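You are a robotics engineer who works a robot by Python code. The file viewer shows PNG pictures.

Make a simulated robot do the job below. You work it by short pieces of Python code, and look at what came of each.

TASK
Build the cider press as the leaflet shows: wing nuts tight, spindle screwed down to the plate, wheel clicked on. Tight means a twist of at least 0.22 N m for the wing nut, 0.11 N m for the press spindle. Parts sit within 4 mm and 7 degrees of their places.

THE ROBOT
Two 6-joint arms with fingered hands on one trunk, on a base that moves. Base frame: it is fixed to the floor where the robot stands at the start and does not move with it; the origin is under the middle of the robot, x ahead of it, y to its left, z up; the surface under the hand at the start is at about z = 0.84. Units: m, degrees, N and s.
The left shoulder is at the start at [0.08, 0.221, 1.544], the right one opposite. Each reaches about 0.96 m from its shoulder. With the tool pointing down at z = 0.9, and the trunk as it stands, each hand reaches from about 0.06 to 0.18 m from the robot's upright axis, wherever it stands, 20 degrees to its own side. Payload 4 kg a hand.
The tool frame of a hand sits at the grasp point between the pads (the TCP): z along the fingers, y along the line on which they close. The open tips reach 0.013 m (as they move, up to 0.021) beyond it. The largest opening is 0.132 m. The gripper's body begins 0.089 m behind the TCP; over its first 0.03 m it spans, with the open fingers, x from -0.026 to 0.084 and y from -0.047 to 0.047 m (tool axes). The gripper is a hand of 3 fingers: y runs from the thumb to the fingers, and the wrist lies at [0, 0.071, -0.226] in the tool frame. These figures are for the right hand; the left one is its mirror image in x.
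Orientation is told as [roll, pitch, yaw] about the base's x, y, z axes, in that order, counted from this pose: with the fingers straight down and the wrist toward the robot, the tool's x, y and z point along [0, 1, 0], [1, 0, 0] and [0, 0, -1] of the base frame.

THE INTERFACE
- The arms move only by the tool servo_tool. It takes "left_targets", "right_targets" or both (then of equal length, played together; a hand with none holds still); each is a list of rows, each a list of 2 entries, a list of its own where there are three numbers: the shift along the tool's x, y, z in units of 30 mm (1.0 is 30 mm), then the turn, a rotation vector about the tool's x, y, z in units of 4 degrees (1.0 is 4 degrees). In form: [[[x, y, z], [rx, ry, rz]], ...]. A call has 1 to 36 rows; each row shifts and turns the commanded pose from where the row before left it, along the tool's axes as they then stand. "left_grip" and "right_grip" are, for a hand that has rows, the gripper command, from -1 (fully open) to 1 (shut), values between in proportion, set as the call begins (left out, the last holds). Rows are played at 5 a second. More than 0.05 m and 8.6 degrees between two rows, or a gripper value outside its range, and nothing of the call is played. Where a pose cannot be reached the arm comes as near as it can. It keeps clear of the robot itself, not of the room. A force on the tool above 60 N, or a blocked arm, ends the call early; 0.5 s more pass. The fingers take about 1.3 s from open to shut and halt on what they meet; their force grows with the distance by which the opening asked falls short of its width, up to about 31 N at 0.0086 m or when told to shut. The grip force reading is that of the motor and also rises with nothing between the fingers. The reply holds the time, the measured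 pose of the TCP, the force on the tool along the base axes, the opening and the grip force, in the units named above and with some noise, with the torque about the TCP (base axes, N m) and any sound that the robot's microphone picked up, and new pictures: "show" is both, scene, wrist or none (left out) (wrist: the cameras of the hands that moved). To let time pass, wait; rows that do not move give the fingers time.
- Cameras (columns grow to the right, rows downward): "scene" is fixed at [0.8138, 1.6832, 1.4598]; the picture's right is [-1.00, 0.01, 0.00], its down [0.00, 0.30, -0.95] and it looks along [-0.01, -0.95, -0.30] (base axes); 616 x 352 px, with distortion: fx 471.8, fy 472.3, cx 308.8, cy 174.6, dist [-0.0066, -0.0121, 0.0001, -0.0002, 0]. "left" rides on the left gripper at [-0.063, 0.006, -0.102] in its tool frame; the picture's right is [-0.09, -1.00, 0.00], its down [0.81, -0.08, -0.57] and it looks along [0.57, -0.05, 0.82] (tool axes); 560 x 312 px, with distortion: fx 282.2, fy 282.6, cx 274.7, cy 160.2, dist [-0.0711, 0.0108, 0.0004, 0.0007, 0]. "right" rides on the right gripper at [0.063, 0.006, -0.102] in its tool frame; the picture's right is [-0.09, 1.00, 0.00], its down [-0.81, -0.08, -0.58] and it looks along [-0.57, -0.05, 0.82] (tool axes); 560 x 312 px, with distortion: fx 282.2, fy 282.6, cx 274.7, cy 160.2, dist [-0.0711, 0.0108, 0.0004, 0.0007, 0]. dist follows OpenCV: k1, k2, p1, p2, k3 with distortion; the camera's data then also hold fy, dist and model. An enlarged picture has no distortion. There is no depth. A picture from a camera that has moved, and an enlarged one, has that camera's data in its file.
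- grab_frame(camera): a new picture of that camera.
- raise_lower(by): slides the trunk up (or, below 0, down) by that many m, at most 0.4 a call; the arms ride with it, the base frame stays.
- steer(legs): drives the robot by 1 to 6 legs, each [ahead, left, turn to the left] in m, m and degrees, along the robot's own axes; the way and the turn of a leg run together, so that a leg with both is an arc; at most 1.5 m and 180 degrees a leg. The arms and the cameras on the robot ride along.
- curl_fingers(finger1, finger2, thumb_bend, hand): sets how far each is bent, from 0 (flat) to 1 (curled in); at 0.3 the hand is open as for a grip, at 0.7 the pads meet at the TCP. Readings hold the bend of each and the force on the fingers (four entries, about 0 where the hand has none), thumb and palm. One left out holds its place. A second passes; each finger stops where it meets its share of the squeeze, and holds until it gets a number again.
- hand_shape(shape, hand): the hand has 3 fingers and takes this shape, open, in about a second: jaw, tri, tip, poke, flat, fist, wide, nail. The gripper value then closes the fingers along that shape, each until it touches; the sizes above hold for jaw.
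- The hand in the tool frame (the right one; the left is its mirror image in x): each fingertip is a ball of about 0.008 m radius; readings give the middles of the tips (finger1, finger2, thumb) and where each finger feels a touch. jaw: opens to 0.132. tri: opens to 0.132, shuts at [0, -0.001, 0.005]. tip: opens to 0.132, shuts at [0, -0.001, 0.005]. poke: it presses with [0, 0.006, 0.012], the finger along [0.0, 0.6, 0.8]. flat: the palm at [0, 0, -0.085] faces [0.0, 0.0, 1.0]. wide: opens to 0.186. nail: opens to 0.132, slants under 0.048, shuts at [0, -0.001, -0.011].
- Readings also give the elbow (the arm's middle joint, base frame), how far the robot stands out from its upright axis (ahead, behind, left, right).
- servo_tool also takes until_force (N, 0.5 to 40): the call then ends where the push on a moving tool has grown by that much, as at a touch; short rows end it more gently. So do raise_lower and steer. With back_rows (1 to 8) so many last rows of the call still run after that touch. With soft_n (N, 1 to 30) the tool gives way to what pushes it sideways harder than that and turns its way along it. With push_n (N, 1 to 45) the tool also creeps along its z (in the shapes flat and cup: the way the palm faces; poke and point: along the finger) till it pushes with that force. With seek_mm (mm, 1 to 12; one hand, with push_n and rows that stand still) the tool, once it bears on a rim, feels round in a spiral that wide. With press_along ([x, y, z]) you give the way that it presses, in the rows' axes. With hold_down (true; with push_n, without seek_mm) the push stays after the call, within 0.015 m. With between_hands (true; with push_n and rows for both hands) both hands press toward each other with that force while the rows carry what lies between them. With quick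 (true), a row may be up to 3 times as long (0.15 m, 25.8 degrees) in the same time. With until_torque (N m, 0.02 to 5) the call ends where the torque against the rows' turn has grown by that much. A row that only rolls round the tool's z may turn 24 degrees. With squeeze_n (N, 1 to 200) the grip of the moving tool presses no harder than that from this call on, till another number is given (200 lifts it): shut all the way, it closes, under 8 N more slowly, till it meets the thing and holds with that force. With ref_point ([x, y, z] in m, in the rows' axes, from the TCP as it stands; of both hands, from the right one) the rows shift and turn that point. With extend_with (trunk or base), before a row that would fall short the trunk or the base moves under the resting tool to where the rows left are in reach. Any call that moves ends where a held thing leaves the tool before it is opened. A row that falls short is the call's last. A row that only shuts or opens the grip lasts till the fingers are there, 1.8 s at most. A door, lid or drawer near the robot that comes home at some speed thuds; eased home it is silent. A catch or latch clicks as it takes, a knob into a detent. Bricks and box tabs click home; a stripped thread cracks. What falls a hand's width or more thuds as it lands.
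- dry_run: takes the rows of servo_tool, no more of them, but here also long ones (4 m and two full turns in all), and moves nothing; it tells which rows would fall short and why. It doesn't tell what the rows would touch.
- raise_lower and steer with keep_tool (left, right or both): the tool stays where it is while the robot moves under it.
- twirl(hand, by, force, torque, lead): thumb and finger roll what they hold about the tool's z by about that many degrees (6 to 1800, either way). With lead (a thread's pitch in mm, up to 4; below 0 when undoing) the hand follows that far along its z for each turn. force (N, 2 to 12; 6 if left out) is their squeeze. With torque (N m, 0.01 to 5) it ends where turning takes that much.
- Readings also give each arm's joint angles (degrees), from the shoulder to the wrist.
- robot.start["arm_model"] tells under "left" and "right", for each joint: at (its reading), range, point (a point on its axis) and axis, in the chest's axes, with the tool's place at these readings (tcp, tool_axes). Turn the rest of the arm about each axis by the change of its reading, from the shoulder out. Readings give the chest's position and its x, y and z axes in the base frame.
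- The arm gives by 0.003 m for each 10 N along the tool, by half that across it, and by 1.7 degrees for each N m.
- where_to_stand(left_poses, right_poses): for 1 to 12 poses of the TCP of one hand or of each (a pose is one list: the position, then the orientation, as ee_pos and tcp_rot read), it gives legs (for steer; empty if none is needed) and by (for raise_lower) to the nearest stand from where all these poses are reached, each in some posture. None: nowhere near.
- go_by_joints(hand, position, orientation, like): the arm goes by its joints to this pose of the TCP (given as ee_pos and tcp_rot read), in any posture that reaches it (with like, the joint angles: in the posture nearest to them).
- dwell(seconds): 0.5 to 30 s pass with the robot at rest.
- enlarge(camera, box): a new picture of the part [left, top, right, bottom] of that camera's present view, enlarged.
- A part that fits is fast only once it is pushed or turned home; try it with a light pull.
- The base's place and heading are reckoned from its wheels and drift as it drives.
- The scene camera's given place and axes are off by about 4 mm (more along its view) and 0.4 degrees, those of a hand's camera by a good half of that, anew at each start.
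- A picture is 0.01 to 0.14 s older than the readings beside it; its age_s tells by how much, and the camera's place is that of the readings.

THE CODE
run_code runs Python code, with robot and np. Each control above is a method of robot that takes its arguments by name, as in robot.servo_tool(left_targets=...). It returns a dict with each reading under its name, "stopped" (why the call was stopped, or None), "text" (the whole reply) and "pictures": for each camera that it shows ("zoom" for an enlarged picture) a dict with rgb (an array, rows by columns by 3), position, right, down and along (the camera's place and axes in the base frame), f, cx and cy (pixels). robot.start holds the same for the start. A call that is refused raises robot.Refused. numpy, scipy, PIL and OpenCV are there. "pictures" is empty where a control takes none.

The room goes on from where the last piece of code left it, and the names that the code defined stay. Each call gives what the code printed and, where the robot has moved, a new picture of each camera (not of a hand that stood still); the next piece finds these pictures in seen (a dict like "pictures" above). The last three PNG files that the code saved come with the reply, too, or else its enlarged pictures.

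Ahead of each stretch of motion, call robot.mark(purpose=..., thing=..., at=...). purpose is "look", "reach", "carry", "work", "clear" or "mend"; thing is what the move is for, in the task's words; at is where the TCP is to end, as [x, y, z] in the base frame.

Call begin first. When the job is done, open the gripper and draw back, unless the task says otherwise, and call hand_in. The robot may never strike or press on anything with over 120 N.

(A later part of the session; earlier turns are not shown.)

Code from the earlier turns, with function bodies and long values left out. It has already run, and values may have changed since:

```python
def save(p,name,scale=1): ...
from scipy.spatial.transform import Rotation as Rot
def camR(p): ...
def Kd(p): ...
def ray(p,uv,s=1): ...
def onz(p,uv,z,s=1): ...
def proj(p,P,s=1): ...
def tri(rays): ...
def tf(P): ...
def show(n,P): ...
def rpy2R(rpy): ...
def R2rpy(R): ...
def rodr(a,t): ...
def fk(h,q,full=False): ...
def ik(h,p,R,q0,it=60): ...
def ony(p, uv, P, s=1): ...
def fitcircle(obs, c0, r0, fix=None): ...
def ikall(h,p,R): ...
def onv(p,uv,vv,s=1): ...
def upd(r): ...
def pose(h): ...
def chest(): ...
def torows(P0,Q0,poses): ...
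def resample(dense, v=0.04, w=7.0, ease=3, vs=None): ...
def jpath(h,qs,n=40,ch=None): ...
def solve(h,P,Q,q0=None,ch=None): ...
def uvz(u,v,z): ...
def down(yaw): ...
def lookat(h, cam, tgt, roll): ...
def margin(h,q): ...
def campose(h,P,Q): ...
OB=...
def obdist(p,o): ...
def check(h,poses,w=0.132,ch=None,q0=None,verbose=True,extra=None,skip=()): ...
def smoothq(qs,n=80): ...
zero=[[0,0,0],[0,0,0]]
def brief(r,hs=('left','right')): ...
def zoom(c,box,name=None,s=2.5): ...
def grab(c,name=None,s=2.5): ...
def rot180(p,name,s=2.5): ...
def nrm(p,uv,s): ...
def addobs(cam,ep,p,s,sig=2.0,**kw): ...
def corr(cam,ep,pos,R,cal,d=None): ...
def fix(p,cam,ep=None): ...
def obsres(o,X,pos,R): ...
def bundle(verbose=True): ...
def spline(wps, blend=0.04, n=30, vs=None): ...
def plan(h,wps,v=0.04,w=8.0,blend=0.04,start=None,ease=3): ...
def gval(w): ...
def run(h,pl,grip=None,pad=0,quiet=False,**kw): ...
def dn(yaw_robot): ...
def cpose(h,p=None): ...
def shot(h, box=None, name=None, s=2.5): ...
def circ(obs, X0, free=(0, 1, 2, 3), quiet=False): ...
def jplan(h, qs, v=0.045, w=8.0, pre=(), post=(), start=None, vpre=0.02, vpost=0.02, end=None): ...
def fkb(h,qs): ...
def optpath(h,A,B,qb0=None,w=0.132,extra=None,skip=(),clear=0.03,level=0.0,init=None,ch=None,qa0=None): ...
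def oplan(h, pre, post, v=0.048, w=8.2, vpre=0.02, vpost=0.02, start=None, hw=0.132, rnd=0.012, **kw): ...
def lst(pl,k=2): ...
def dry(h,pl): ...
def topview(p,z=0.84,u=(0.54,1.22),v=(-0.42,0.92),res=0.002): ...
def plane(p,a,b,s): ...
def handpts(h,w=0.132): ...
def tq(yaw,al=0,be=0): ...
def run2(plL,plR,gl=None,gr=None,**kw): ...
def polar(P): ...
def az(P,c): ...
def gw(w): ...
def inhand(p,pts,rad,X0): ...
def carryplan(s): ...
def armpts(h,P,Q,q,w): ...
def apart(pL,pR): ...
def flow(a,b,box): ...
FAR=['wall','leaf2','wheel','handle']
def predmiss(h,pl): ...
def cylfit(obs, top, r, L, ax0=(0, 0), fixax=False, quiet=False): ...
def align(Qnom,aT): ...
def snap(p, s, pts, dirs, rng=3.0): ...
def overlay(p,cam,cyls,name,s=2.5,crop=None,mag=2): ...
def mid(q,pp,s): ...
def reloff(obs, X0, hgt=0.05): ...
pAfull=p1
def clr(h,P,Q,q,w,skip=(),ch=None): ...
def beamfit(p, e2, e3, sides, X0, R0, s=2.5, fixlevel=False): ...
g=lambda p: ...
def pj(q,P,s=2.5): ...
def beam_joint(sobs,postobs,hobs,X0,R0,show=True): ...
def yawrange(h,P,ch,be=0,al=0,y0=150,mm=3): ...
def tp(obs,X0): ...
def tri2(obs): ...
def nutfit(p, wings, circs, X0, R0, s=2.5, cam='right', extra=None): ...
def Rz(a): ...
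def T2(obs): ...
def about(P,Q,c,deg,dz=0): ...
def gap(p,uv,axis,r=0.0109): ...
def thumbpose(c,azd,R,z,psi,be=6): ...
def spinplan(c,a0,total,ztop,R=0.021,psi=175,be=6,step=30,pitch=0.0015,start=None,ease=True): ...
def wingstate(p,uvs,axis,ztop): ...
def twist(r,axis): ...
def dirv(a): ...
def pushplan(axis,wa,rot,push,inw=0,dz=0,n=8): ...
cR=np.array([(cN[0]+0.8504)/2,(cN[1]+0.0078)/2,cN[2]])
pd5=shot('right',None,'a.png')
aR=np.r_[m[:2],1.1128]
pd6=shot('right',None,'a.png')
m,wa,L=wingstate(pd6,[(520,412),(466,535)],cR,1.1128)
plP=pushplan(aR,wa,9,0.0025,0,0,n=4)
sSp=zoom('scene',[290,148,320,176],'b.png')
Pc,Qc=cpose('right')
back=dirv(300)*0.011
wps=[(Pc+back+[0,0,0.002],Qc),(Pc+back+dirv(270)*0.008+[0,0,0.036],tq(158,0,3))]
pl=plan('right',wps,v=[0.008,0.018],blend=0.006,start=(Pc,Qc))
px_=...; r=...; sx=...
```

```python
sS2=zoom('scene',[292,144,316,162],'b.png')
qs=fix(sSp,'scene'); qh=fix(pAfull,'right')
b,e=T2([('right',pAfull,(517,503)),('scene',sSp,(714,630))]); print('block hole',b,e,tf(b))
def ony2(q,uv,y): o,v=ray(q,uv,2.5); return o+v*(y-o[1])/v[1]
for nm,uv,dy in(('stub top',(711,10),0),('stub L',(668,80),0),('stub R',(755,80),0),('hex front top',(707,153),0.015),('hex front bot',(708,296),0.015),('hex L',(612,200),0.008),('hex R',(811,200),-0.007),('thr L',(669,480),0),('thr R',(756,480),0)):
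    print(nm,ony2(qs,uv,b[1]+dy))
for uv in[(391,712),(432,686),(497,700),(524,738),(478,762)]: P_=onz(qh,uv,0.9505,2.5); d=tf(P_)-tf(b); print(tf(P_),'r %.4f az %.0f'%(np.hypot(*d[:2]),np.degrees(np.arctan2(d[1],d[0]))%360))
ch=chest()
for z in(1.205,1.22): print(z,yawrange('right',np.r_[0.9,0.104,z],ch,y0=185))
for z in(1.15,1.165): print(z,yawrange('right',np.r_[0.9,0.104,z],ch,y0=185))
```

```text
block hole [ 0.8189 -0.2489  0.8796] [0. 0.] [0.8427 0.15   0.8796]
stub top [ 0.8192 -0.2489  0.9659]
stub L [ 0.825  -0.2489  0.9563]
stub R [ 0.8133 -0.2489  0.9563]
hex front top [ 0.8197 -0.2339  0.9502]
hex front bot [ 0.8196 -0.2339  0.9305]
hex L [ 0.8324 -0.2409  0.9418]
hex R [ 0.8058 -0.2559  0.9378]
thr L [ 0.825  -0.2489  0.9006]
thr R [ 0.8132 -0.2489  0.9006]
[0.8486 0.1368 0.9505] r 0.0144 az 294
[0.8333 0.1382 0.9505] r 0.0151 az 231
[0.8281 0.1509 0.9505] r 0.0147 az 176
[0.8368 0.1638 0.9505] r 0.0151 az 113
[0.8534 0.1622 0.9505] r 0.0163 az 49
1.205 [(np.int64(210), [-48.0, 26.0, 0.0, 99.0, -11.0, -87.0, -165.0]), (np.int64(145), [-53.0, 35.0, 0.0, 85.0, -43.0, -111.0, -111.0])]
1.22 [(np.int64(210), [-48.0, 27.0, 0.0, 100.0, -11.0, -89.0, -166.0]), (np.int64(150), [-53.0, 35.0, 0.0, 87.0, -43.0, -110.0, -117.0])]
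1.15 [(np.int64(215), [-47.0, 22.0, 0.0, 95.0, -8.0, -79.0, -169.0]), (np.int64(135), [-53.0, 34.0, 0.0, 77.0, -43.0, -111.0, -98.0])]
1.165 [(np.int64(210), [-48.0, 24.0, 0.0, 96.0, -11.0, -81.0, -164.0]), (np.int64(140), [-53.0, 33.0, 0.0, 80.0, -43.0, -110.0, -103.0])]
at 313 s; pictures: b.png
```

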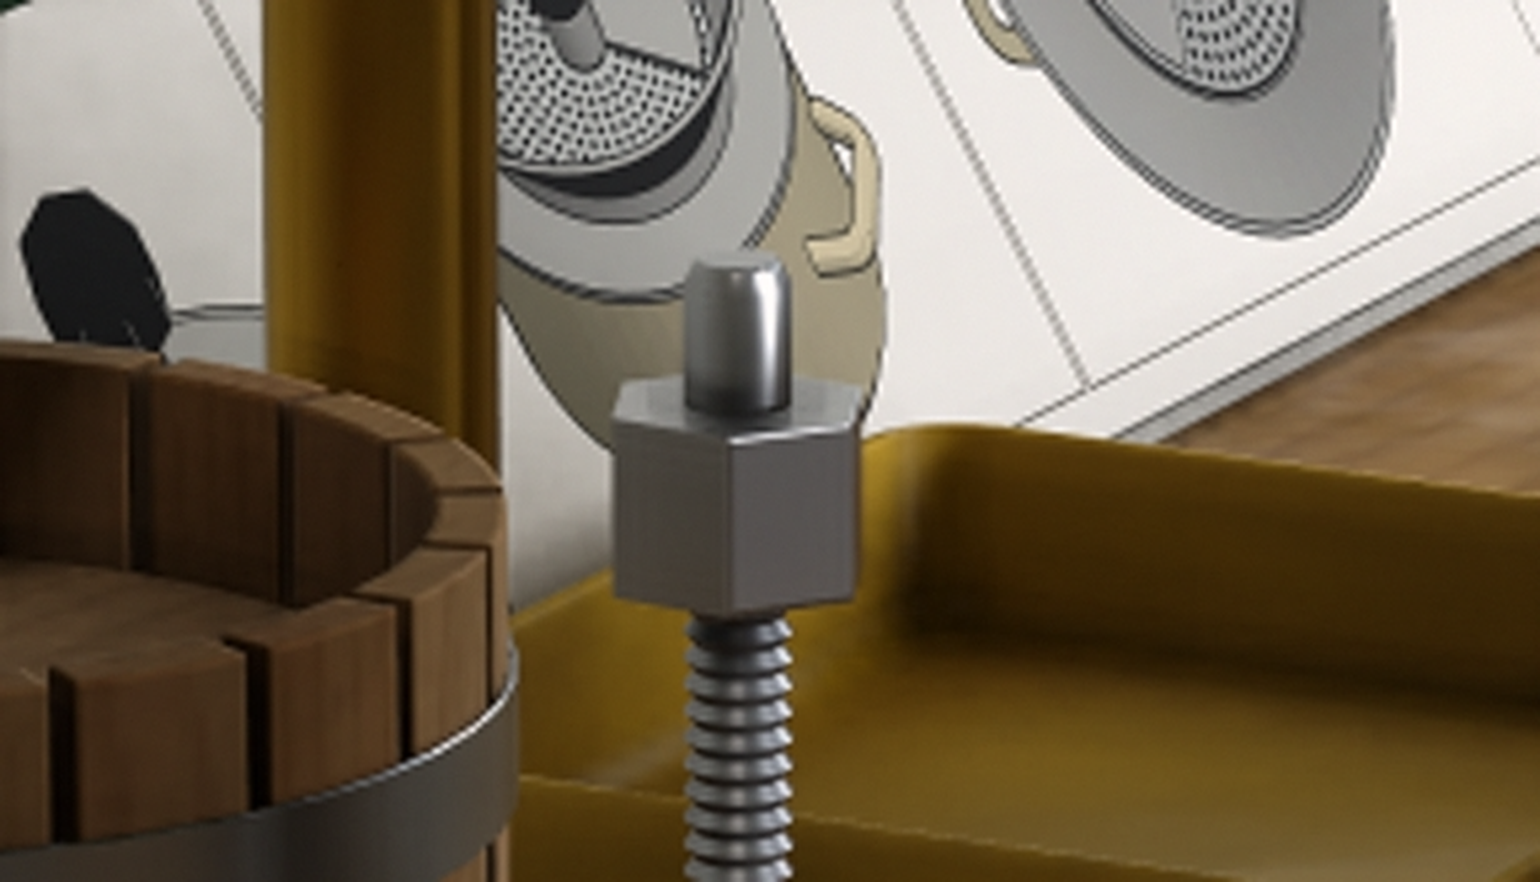

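```python
Pc,Qc=cpose('right')
SP=np.array([0.8191,-0.2489,0.9503])
QS=tq(144,0,-1)
gS=SP+[0,0,-0.010]-QS@np.array([0,0.0,0.005])
pl=oplan('right',[],[(gS+[0,0,0.07],QS),(gS+[0,0,0.04],QS)],hw=0.1,skip=FAR+['spindle'],vpost=0.018,start=(Pc,Qc),clear=0.03,init=uvz(0,-0.04,0.04))
check('right',pl[1],w=0.1,skip=['spindle']); lst(pl,1)
if dry('right',pl):
    robot.mark(purpose='reach',thing='press spindle',at=[float(x) for x in gS])
    r=run('right',pl,grip=gval(0.042),squeeze_n=12)
    print(r['right_fingertips'])
    pe1=shot('right',[205,50,355,185],'a.png')
```

```text
right 11 rows; ik err 0.0001 margin 14 jump 6 q [ -13.    9.    0.   86.  -30.  -70. -127.] [('nutR', (0.026, 0)), ('beamP', (0.035, 2)), ('postR', (0.044, 0)), ('slvR', (0.057, 2)), ('dowB', (0.103, 10))]
    [0.718 0.369 1.154] [ -1.   3. 158.]
    [0.732 0.344 1.143] [ -0.   3. 156.]
    [0.752 0.309 1.12 ] [ -0.   2. 154.]
    [0.773 0.273 1.097] [ -0.   1. 152.]
    [0.793 0.238 1.074] [ -0.   1. 150.]
    [0.813 0.203 1.05 ] [ -0.  -0. 147.]
    [0.83  0.173 1.03 ] [ -0.  -1. 145.]
    [0.841 0.154 1.018] [ -0.  -1. 144.]
    [0.843 0.15  1.003] [  0.  -1. 144.]
    [0.843 0.15  0.991] [  0.  -1. 144.]
    [0.843 0.15  0.985] [  0.  -1. 144.]
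    [0.843 0.15  0.985] [  0.  -1. 144.]
dry: ['every row is in reach']
t 316.2 stopped None
  right uv [0.8442 0.15   0.9841] xyz [0.8203, -0.2496, 0.9841] rot [0.1, -1.0, 116.8] F [0.2, 0.2, 0.4] M [-0.02, 0.0, 0.0] w 0.041 gf 0.0 q [-12.8, 8.5, 0.0, 87.4, -30.2, -70.5, -127.3]
   ["right joints allow a turn about the tool's z of: [80.0, -30.0]"]
   cam-pose [ 0.8199 -0.2497  0.9846] miss mm [ 0.7 -0.7 -0.7] deg [-0.06  0.08 -0.19]
[[0.012, 0.0293, 0.006], [-0.0122, 0.0288, 0.006], [-0.0004, -0.0303, 0.0039]]
at 316 s; pictures: scene, right, a.png
```

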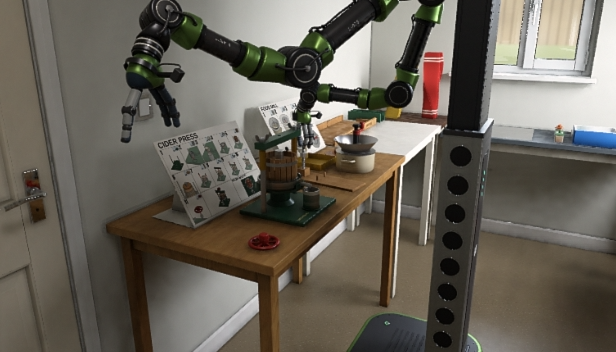

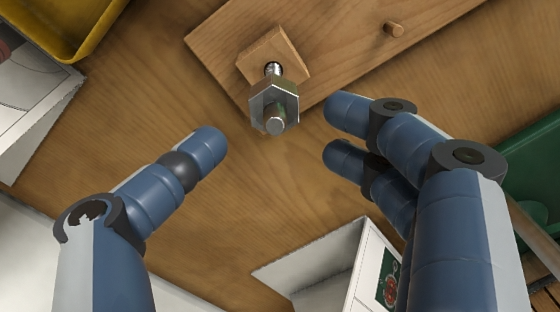

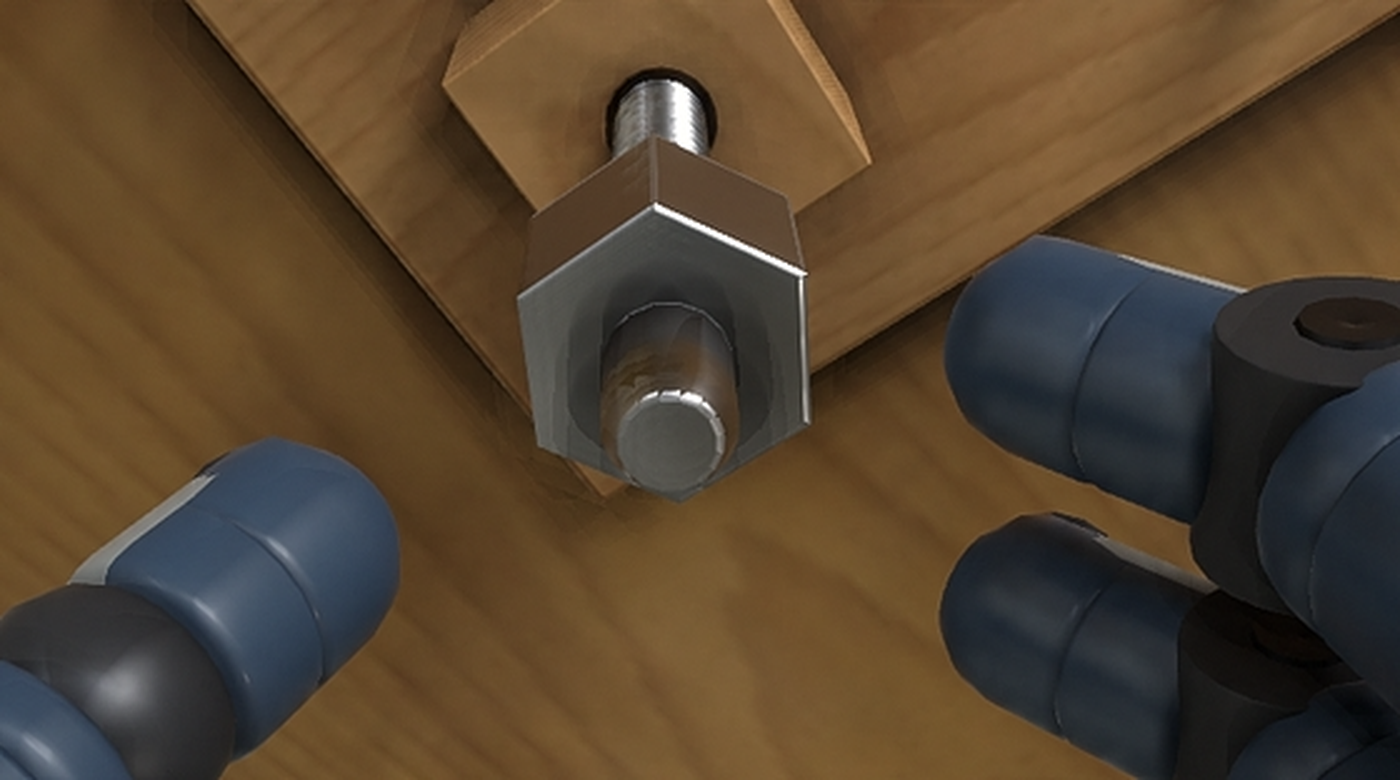

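```python
def hexfit(p,pts,z,X0,s=2.5,cam='right',freez=False):
    q=fix(p,cam); Ps=np.array([onz(q,uv,z,s) for uv in pts]); c=Ps.mean(0); d=np.array([tf(x)-tf(c) for x in Ps]); a=np.degrees(np.arctan2(d[:,1],d[:,0]))
    ph=np.degrees(np.angle(np.exp(1j*np.radians(a*6)).mean()))/6%60
    print('hex centre',c,'r',np.hypot(d[:,0],d[:,1]).round(4),'corner az mod 60: %.1f'%ph); return c,ph
cS,ph=hexfit(pe1,[(655,203),(807,273),(811,423),(681,503),(538,446),(517,298)],0.9503,SP)
print(circ([('right',pe1,2.5,[(620,443),(722,440),(672,402),(672,490)])],np.r_[SP[:2],0.966,0.004],free=(0,1,3)))
Pc,Qc=cpose('right')
QS=tq(ph+90,0,-1.8)
gS=cS+[0,0,-0.010]-QS@np.array([0,0.0005,0.005]); print(((gS-Pc)*1000).round(1),ph+90)
pl=plan('right',[(gS,QS)],v=0.012,start=(Pc,Qc))
robot.mark(purpose='reach',thing='press spindle',at=[float(x) for x in gS])
r=run('right',pl)
r=upd(robot.servo_tool(right_targets=[zero]*6,right_grip=1,squeeze_n=12)); brief(r,('right',))
print(r['right_fingertips'],r['right_finger forces'],r.get('right_touch'))
pe2=shot('right',[200,50,360,200],'a.png')
sS3=zoom('scene',[290,144,322,178],'b.png')
```

```text
hex centre [ 0.8195 -0.2485  0.9503] r [0.015  0.015  0.0149 0.015  0.015  0.0149] corner az mod 60: 53.2
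fit [ 0.8198 -0.2484  0.966   0.0042] uv [0.8432 0.1509] rms px 0.8
[ 0.8198 -0.2484  0.966   0.0042]
[ -0.    0.6 -39.3] 143.18175598069124
t 317.8 stopped None
  right uv [0.843  0.1499 0.9457] xyz [0.8192, -0.2492, 0.9457] rot [0.0, -1.7, 116.3] F [-0.2, 0.6, 0.5] M [0.02, 0.02, 0.0] w 0.041 gf 0.0 q [-12.5, 9.1, 0.0, 80.3, -31.0, -65.4, -123.7]
   ["right joints allow a turn about the tool's z of: [110.0, -30.0]"]
   cam-pose [ 0.8186 -0.2493  0.946 ] miss mm [-1.2 -0.2  0.7] deg [-0.13 -0.05  0.19]
t 320.3 stopped None
  right uv [0.8433 0.1503 0.9444] xyz [0.8196, -0.2489, 0.9444] rot [0.0, -1.6, 116.3] F [-0.3, -0.2, 1.1] M [0.01, -0.01, -0.01] w 0.0223 gf 11.3 q [-12.6, 9.1, 0.0, 80.0, -31.1, -65.2, -123.5]
   ["right joints allow a turn about the tool's z of: [110.0, -30.0]"]
[[0.0122, 0.0175, 0.0055], [-0.0115, 0.0175, 0.0053], [0.0, -0.0202, 0.0042]] [5.4, 5.2, 0.0, 0.0, 10.9, 0.0] [[0.008, 0.0139, 0.0051], [-0.0079, 0.0137, 0.0048], [0.0005, -0.0144, 0.0044]]
at 320 s; pictures: scene, right, a.png, b.png
```

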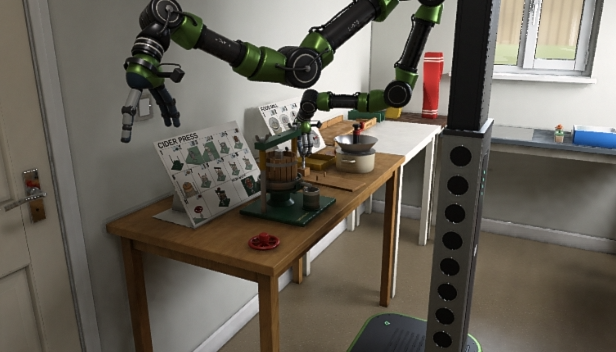

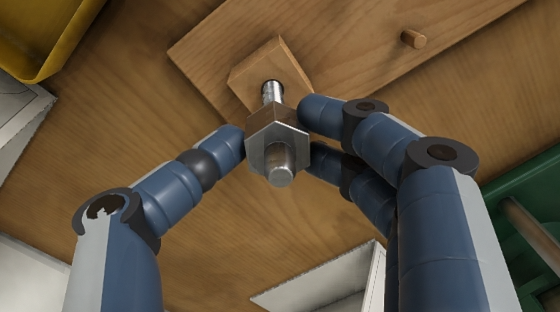

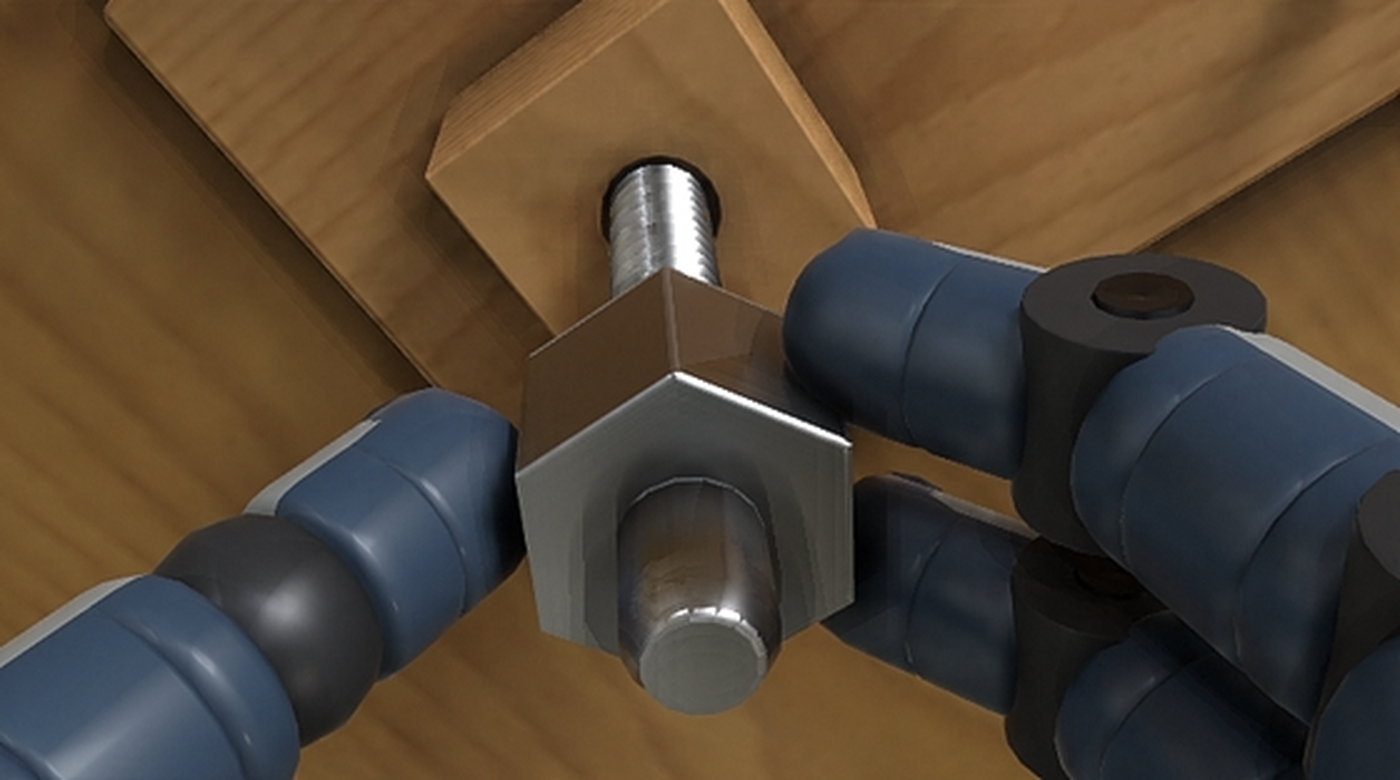

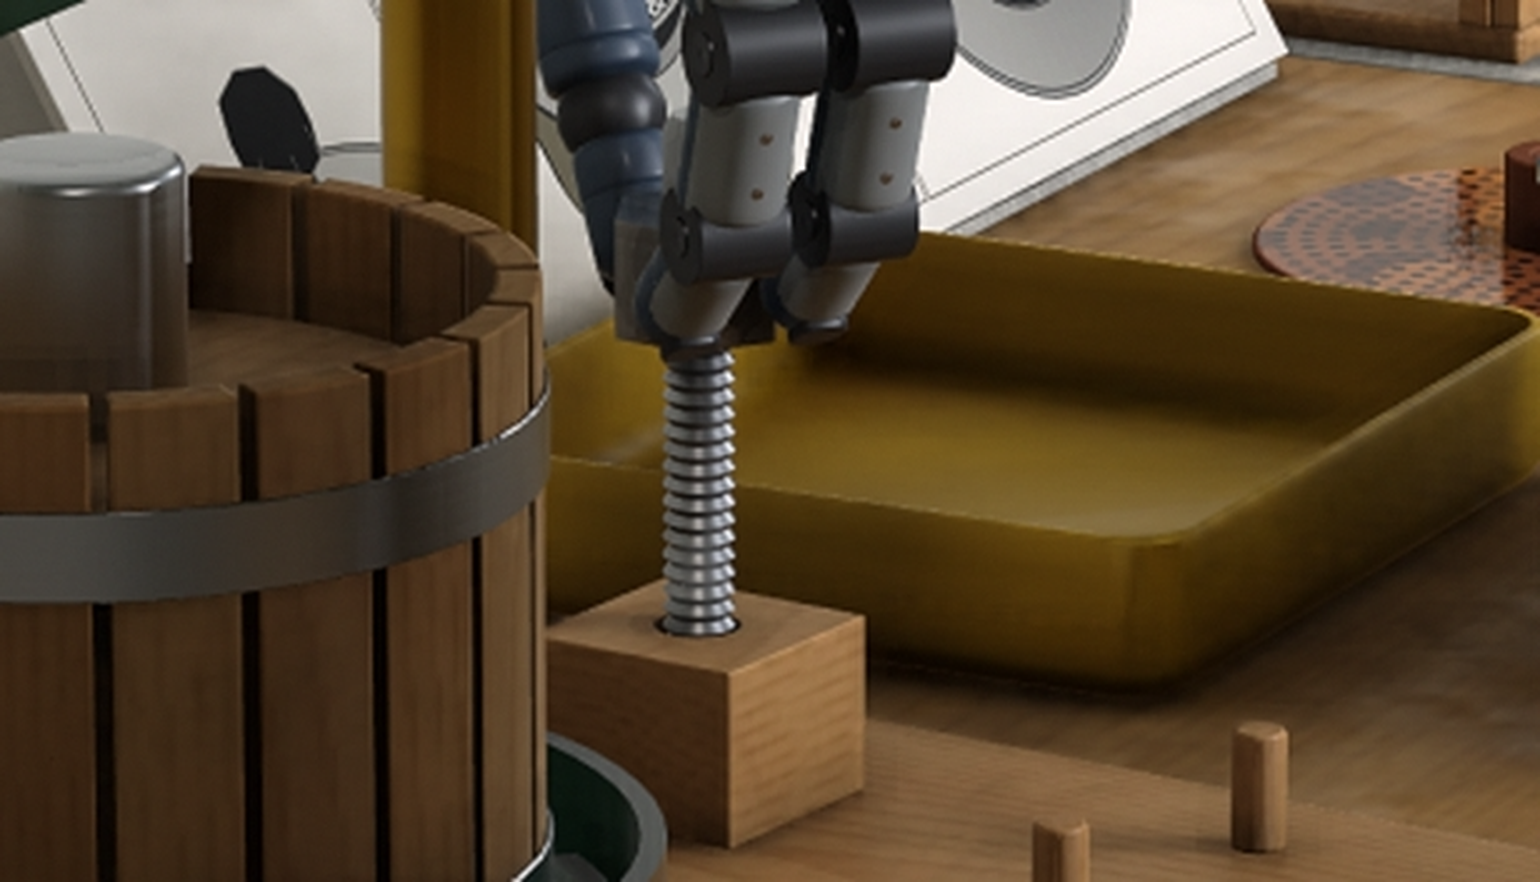

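```python
Pc,Qc=cpose('right')
cS,ph=hexfit(pe2,[(676,371),(853,445),(854,601),(540,631),(516,476),(712,680)],0.9503,SP)
cS,_=circ([('right',pe2,2.5,[(676,371),(853,445),(854,601),(540,631),(516,476)])],np.r_[SP,0.015],free=(0,1,2)),0
sT=Qc.T@(cS[:3]-Pc); aS=Qc.T@np.array([0,0,-1.]); print(sT,aS)
qs=fix(sx,'scene'); mh=circ([('right',px_,2.5,[(718,590),(757,592),(737,578),(738,604)])],np.array([0.9,0.104,1.1013,0.0065]),free=(0,1,3))
HC=np.array([0.8996,0.1041,1.1013]); 
Qh=align(dn(200),aS); tipT=sT+aS*0.1003
Ph=HC+[0,0,0.009]-Qh@tipT; print(tf(Ph))
exS=np.array([np.r_[sT+aS*l,0.008] for l in(0.03,0.05,0.07,0.093)])
OB.pop('spindle',None); OB['block']=('cyl',0.843,0.150,0.028,0.880)
plS=oplan('right',[(Pc+[0,0,0.045],Qc)],[(Ph+[0,0,0.018],Qh),(Ph,Qh)],hw=0.03,extra=exS,skip=FAR+['block'],v=0.04,vpre=0.012,vpost=0.012,start=(Pc,Qc),clear=0.03,init=uvz(0.02,-0.04,0.1),level=1.0)
check('right',plS[1][5:-3],w=0.03,extra=exS); lst(plS,2)
ok=dry('right',plS)
```

```text
hex centre [ 0.8187 -0.247   0.9503] r [0.015  0.0149 0.0148 0.0153 0.0149 0.0145] corner az mod 60: 53.4
fit [ 0.8189 -0.247   0.9501  0.015 ] uv [0.8418 0.1517] rms px 1.6
[-0.0002  0.0022 -0.0054] [-0.0009 -0.0288  0.9996]
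fit [0.8998 0.1052 1.1013 0.0067] uv [0.754  0.5023] rms px 0.2
[0.7563 0.5016 1.2051]
right 13 rows; ik err 0.0000 margin 15 jump 9 q [ -49.   29.    0.   98.  -18.  -93. -157.] [('beamP', (0.027, 12)), ('block', (0.027, 0)), ('nutR', (0.03, 8)), ('postR', (0.048, 9)), ('slvR', (0.05, 8))]
    [0.843 0.15  0.949] [  0.  -2. 143.]
    [0.843 0.15  0.968] [  0.  -2. 143.]
    [0.843 0.152 0.991] [  0.  -2. 144.]
    [0.841 0.188 1.021] [ -0.  -0. 149.]
    [0.836 0.248 1.07 ] [ -0.  -0. 159.]
    [0.831 0.309 1.119] [  0.  -0. 169.]
    [0.825 0.37  1.167] [ -0.   0. 178.]
    [0.805 0.432 1.21 ] [   0.    0. -172.]
    [0.77  0.484 1.228] [   0.   -1. -163.]
    [0.756 0.502 1.217] [   0.   -2. -160.]
    [0.756 0.502 1.205] [   0.   -2. -160.]
    [0.756 0.502 1.205] [   0.   -2. -160.]
dry: ['every row is in reach']
at 320 s; pictures: scene
```

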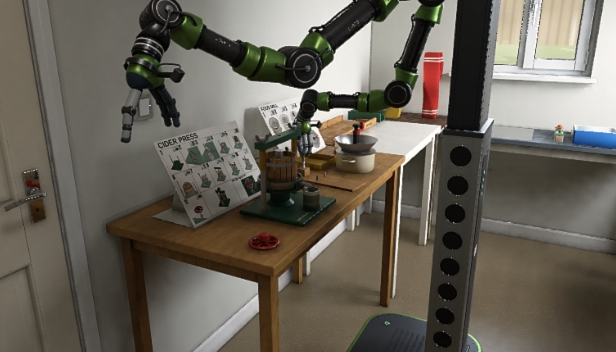

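```python
robot.mark(purpose='carry',thing='press spindle',at=[float(x) for x in Ph+[0,0,-0.045]])
r=run('right',plS)
print(r['right_fingertips'],r['right_finger forces'],r.get('right_touch'))
pe3=shot('right',[200,40,360,200],'a.png')
sS4=zoom('scene',[260,106,300,140],'b.png')
```

```text
t 325.0 stopped None
  right uv [0.7564 0.501  1.2076] xyz [0.9014, 0.103, 1.2076] rot [-0.1, -1.7, 173.1] F [1.3, 0.3, -1.5] M [0.02, -0.02, -0.01] w 0.0225 gf 12.0 q [-49.2, 27.7, 0.0, 98.2, -17.4, -91.0, -156.7]
   ["right joints allow a turn about the tool's z of: [60.0, -10.0]"]
   cam-pose [0.9018 0.1032 1.2071] miss mm [ 0.2 -0.4  1.9] deg [0.2  0.01 0.16]
[[0.0122, 0.0175, 0.0055], [-0.0115, 0.0175, 0.0053], [0.0006, -0.0204, 0.0032]] [5.7, 6.1, 0.1, 0.0, 11.1, 0.1] [[0.0078, 0.0135, 0.005], [-0.0073, 0.0146, 0.0058], [0.0003, -0.0145, 0.0044]]
at 325 s; pictures: scene, right, a.png, b.png
```

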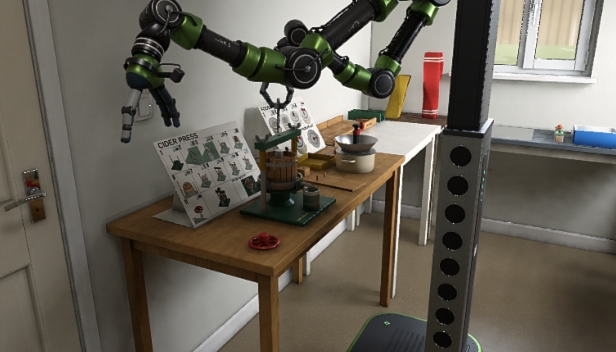

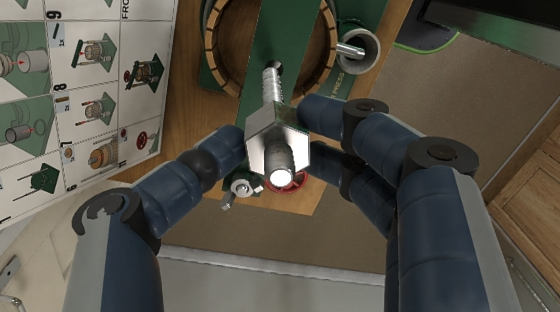

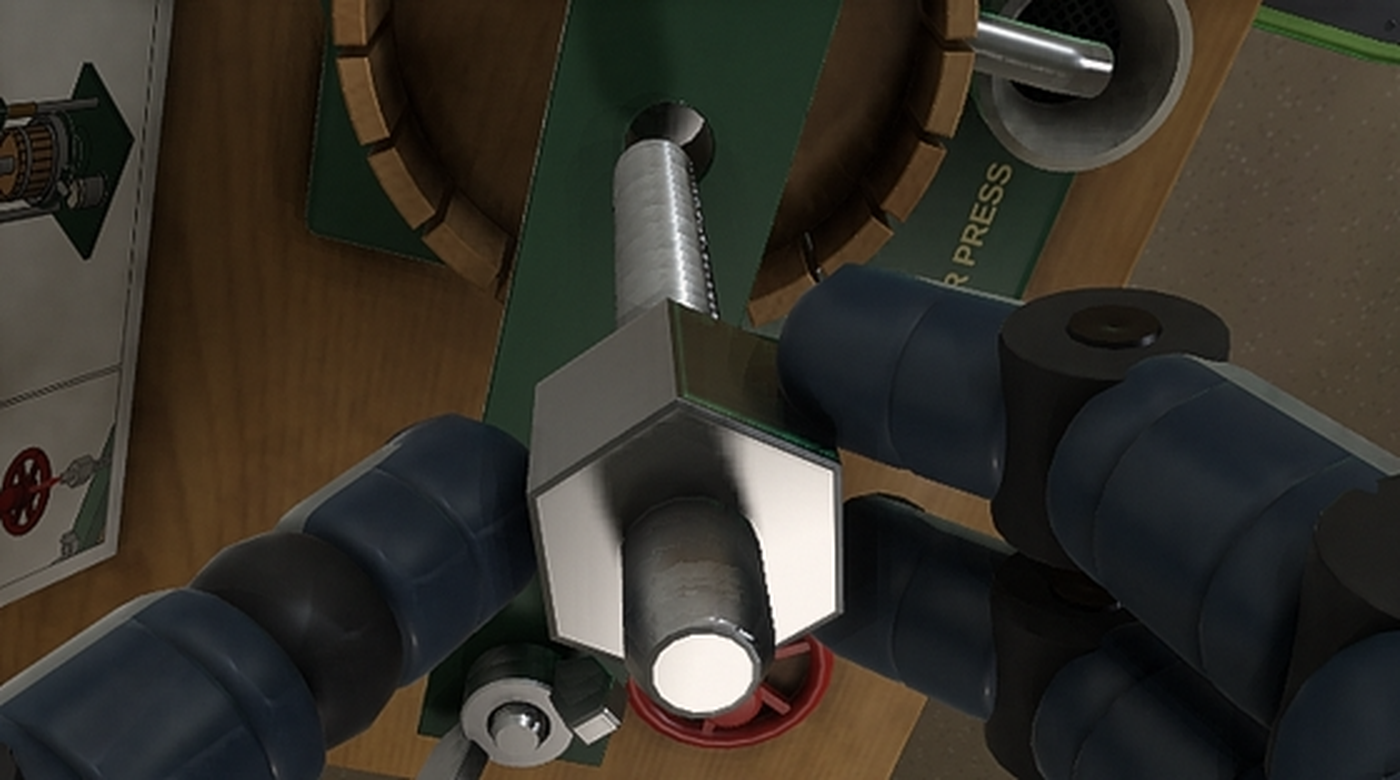

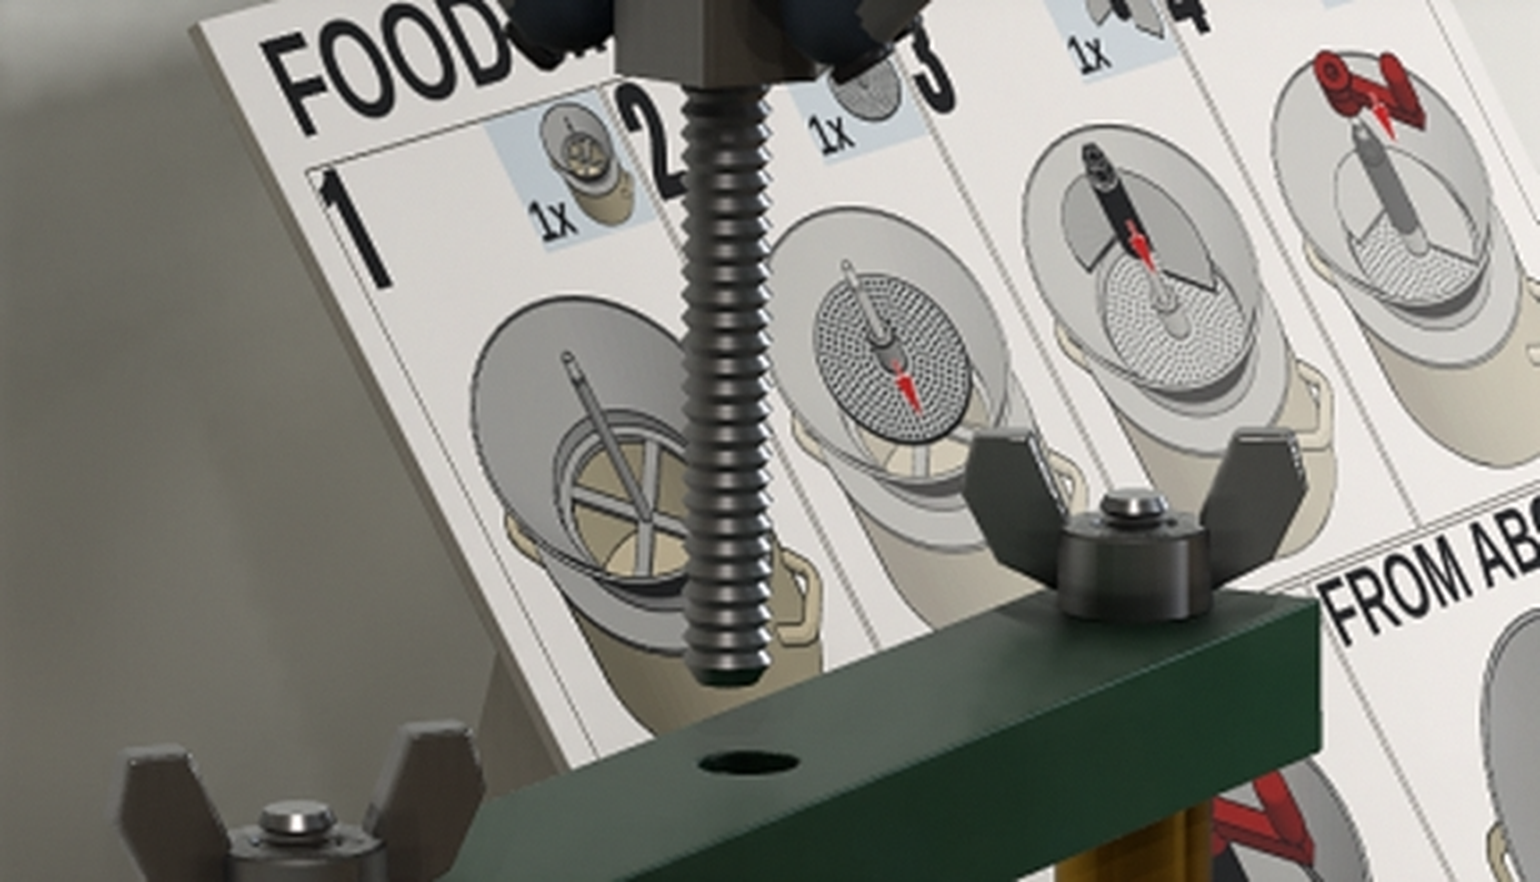

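```python
qs=fix(sS4,'scene'); qh=fix(pe3,'right')
hs=ony2(qs,(749,762),0.1045); print('hole by scene',hs)
hh=circ([('right',pe3,2.5,[(624,140),(640,111),(672,100),(705,117),(716,147),(706,176)])],np.r_[0.8998,0.1045,1.1013,0.007],free=(0,1,3))
ts=ony2(qs,(728,657),0.104); print('last ring by scene',ts,'tip',ony2(qs,(728,681),0.104))
zr=ts[2]-hs[2]+1.1013
tt=circ([('right',pe3,2.5,[(614,178),(624,152),(652,140),(682,150),(696,172)])],np.r_[0.902,0.104,zr,0.006],free=(0,1))
tt2=circ([('right',pe3,2.5,[(614,178),(624,152),(652,140),(682,150),(696,172)])],np.r_[0.902,0.104,zr,0.006],free=(0,1,3))
hx=circ([('right',pe3,2.5,[(680,396),(842,463),(843,614),(551,638),(528,494)])],np.r_[0.902,0.104,1.212,0.015],free=(0,1,2))
up=ony2(qs,(724.5,110),0.104); print('upper by scene',up)
print('by hand cam: hole-tip',((hh-tt)[:2]*1000).round(2),'lean deg',np.degrees((hx[:2]-tt[:2])/(hx[2]-zr)).round(2),'| scene dx',(hs[0]-ts[0])*1000,'lean x',np.degrees((up[0]-ts[0])/(up[2]-ts[2])))
```

```text
hole by scene [0.8995 0.1045 1.1017]
fit [0.8988 0.1036 1.1013 0.0071] uv [0.7538 0.5003] rms px 0.2
last ring by scene [0.902  0.104  1.1156] tip [0.9021 0.104  1.1124]
fit [0.9013 0.1036 1.1152 0.006 ] uv [0.756  0.5015] rms px 0.5
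fit [0.9013 0.1036 1.1152 0.006 ] uv [0.756  0.5014] rms px 0.5
fit [0.8997 0.1036 1.2124 0.015 ] uv [0.7546 0.5007] rms px 1.0
upper by scene [0.9012 0.104  1.1875]
by hand cam: hole-tip [-2.52  0.  ] lean deg [-0.93 -0.02] | scene dx -2.539300396823263 lean x -0.6273420308419513
at 325 s; pictures: none, as the robot has not moved
```

```python
Pc,Qc=cpose('right')
tip=np.array([0.9013,0.1036,1.112]); dR=Rot.from_euler('y',0.7,degrees=True).as_matrix()
Pn=tip+np.array([-0.0025,0,0])+dR@(Pc-tip); Qn=dR@Qc
zs=[0.002,0.005,0.008,0.010,0.012,0.014,0.017]+list(np.arange(0.021,0.0621,0.004))
r=run('right',((Pc,Qc),[(Pn+[0,0,-z],Qn) for z in zs]),until_force=6)
print(r['right_fingertips'],r['right_finger forces'],r.get('right_touch'))
pe4=shot('right',[200,40,360,200],'a.png')
sS5=zoom('scene',[250,112,310,156],'b.png')
```

```text
t 329.1 stopped stopped in row 18 (right hand): the force on the tool changed by as much as was asked; the commanded pose now lies on the row's line, as far along as the tool got
  right uv [0.7552 0.5003 1.1587] xyz [0.9, 0.1029, 1.1587] rot [-0.1, -2.3, 173.1] F [-0.9, 1.0, 0.8] M [0.02, 0.04, 0.02] w 0.0235 gf 11.8 q [-49.1, 24.8, 0.0, 94.0, -17.1, -84.8, -154.7]
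   ["right joints allow a turn about the tool's z of: [70.0, -10.0]", "stopped in row 18 (right hand): the force on the tool changed by as much as was asked; the commanded pose now lies on the row's line, as far along as the tool got"]
   cam-pose [0.8999 0.1033 1.1582] miss mm [-0.5  0.2 12.1] deg [-0.01 -0.09 -0.02]
[[0.0122, 0.0175, 0.0055], [-0.0115, 0.0175, 0.0053], [0.0006, -0.0204, 0.0032]] [6.9, 7.4, 0.0, 0.0, 11.5, 0.0] [[0.0077, 0.0143, 0.005], [-0.0071, 0.0139, 0.0056], [0.0002, -0.014, 0.0045]]
at 329 s; pictures: scene, right, a.png, b.png
```

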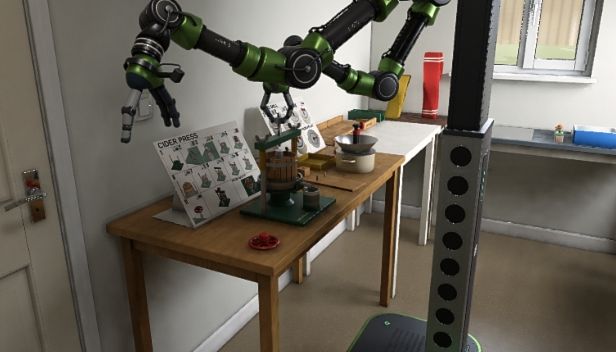

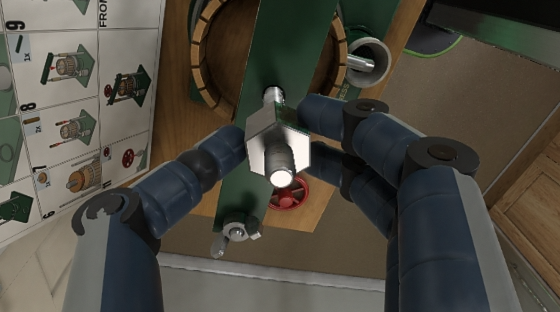

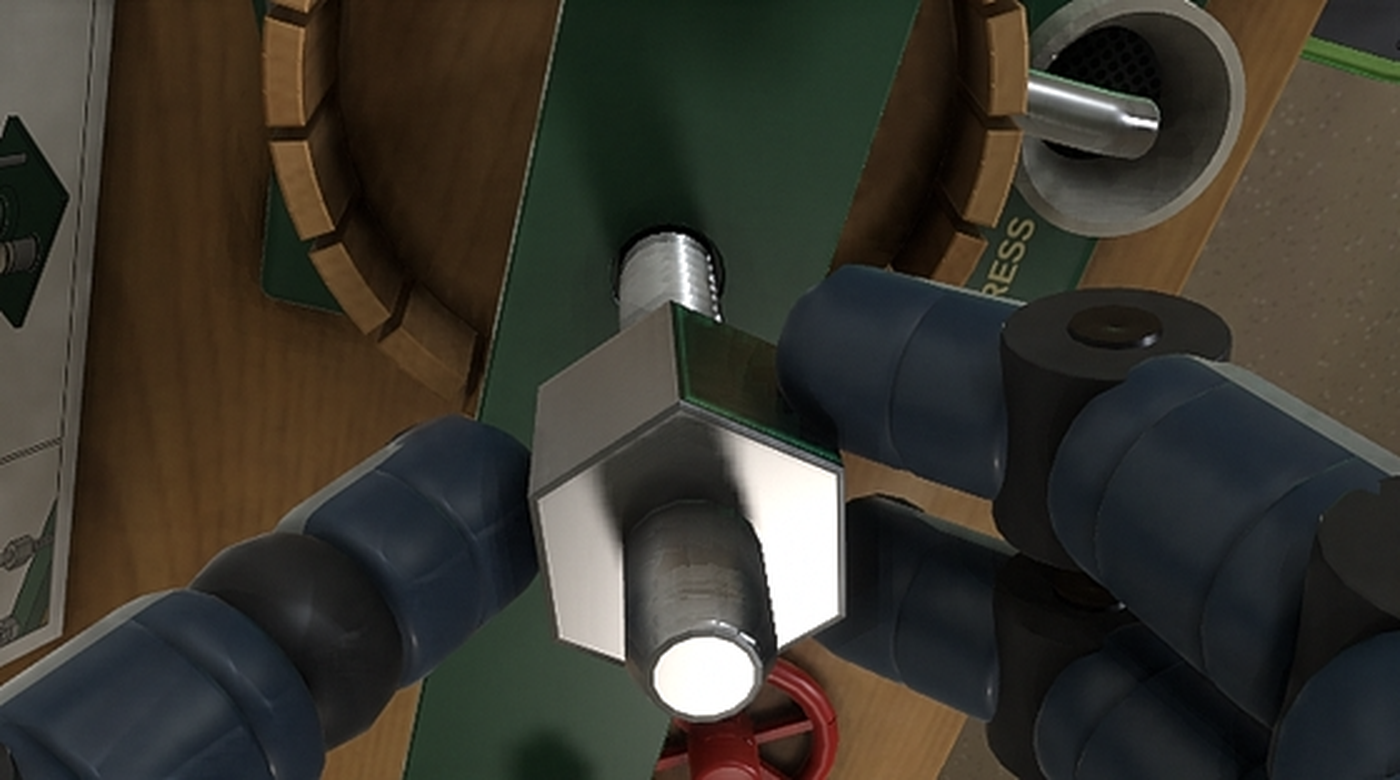

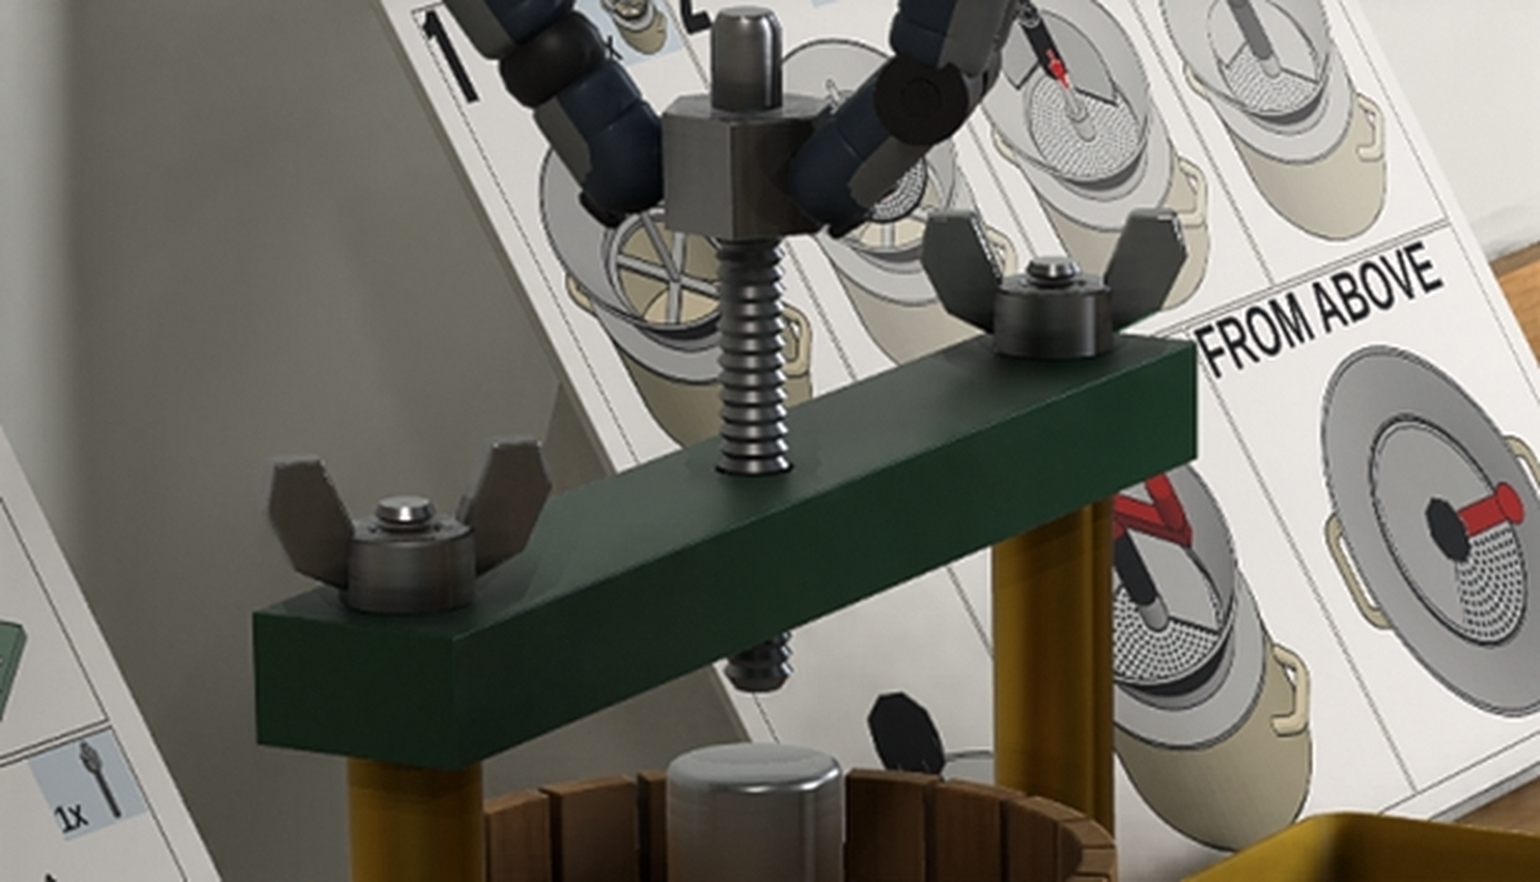

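```python
def tipz(p,uv):
    e=snap(p,2.5,[uv],[(0,1)],rng=3)[0]; return gap(p,e,np.array([0.8995,0.1043,0]),0.004)
sT0=zoom('scene',[268,132,292,154],'c.png')
Pc,Qc=cpose('right')
robot.mark(purpose='work',thing='press spindle',at=[float(x) for x in Pc+[0,0,-0.0125]])
r=upd(robot.twirl(hand='right',by=180,force=7,lead=3)); brief(r,('right',))
print(r['right_fingertips'],r['right_finger forces'],r.get('right_touch'))
pe5=shot('right',[200,40,360,200],'a.png')
sT1=zoom('scene',[268,132,292,154],'b.png')
```

```text
t 368.0 stopped None
  right uv [0.7553 0.5005 1.1567] xyz [0.9002, 0.1031, 1.1567] rot [0.2, -2.1, 153.7] F [0.2, -0.2, -0.5] M [-0.01, 0.01, 0.0] w 0.03 gf 0.1 q [-51.1, 26.5, 0.0, 90.9, -28.4, -90.9, -136.9]
   ['fingers rolled: 180.0', 'strokes: 6']
[[0.012, 0.0241, 0.0059], [-0.0118, 0.0242, 0.0058], [-0.0002, -0.0251, 0.0049]] [0.1, 0.0, 0.1, 0.0, 0.0, 0.0] None
at 368 s; pictures: scene, right, c.png, a.png, b.png
```

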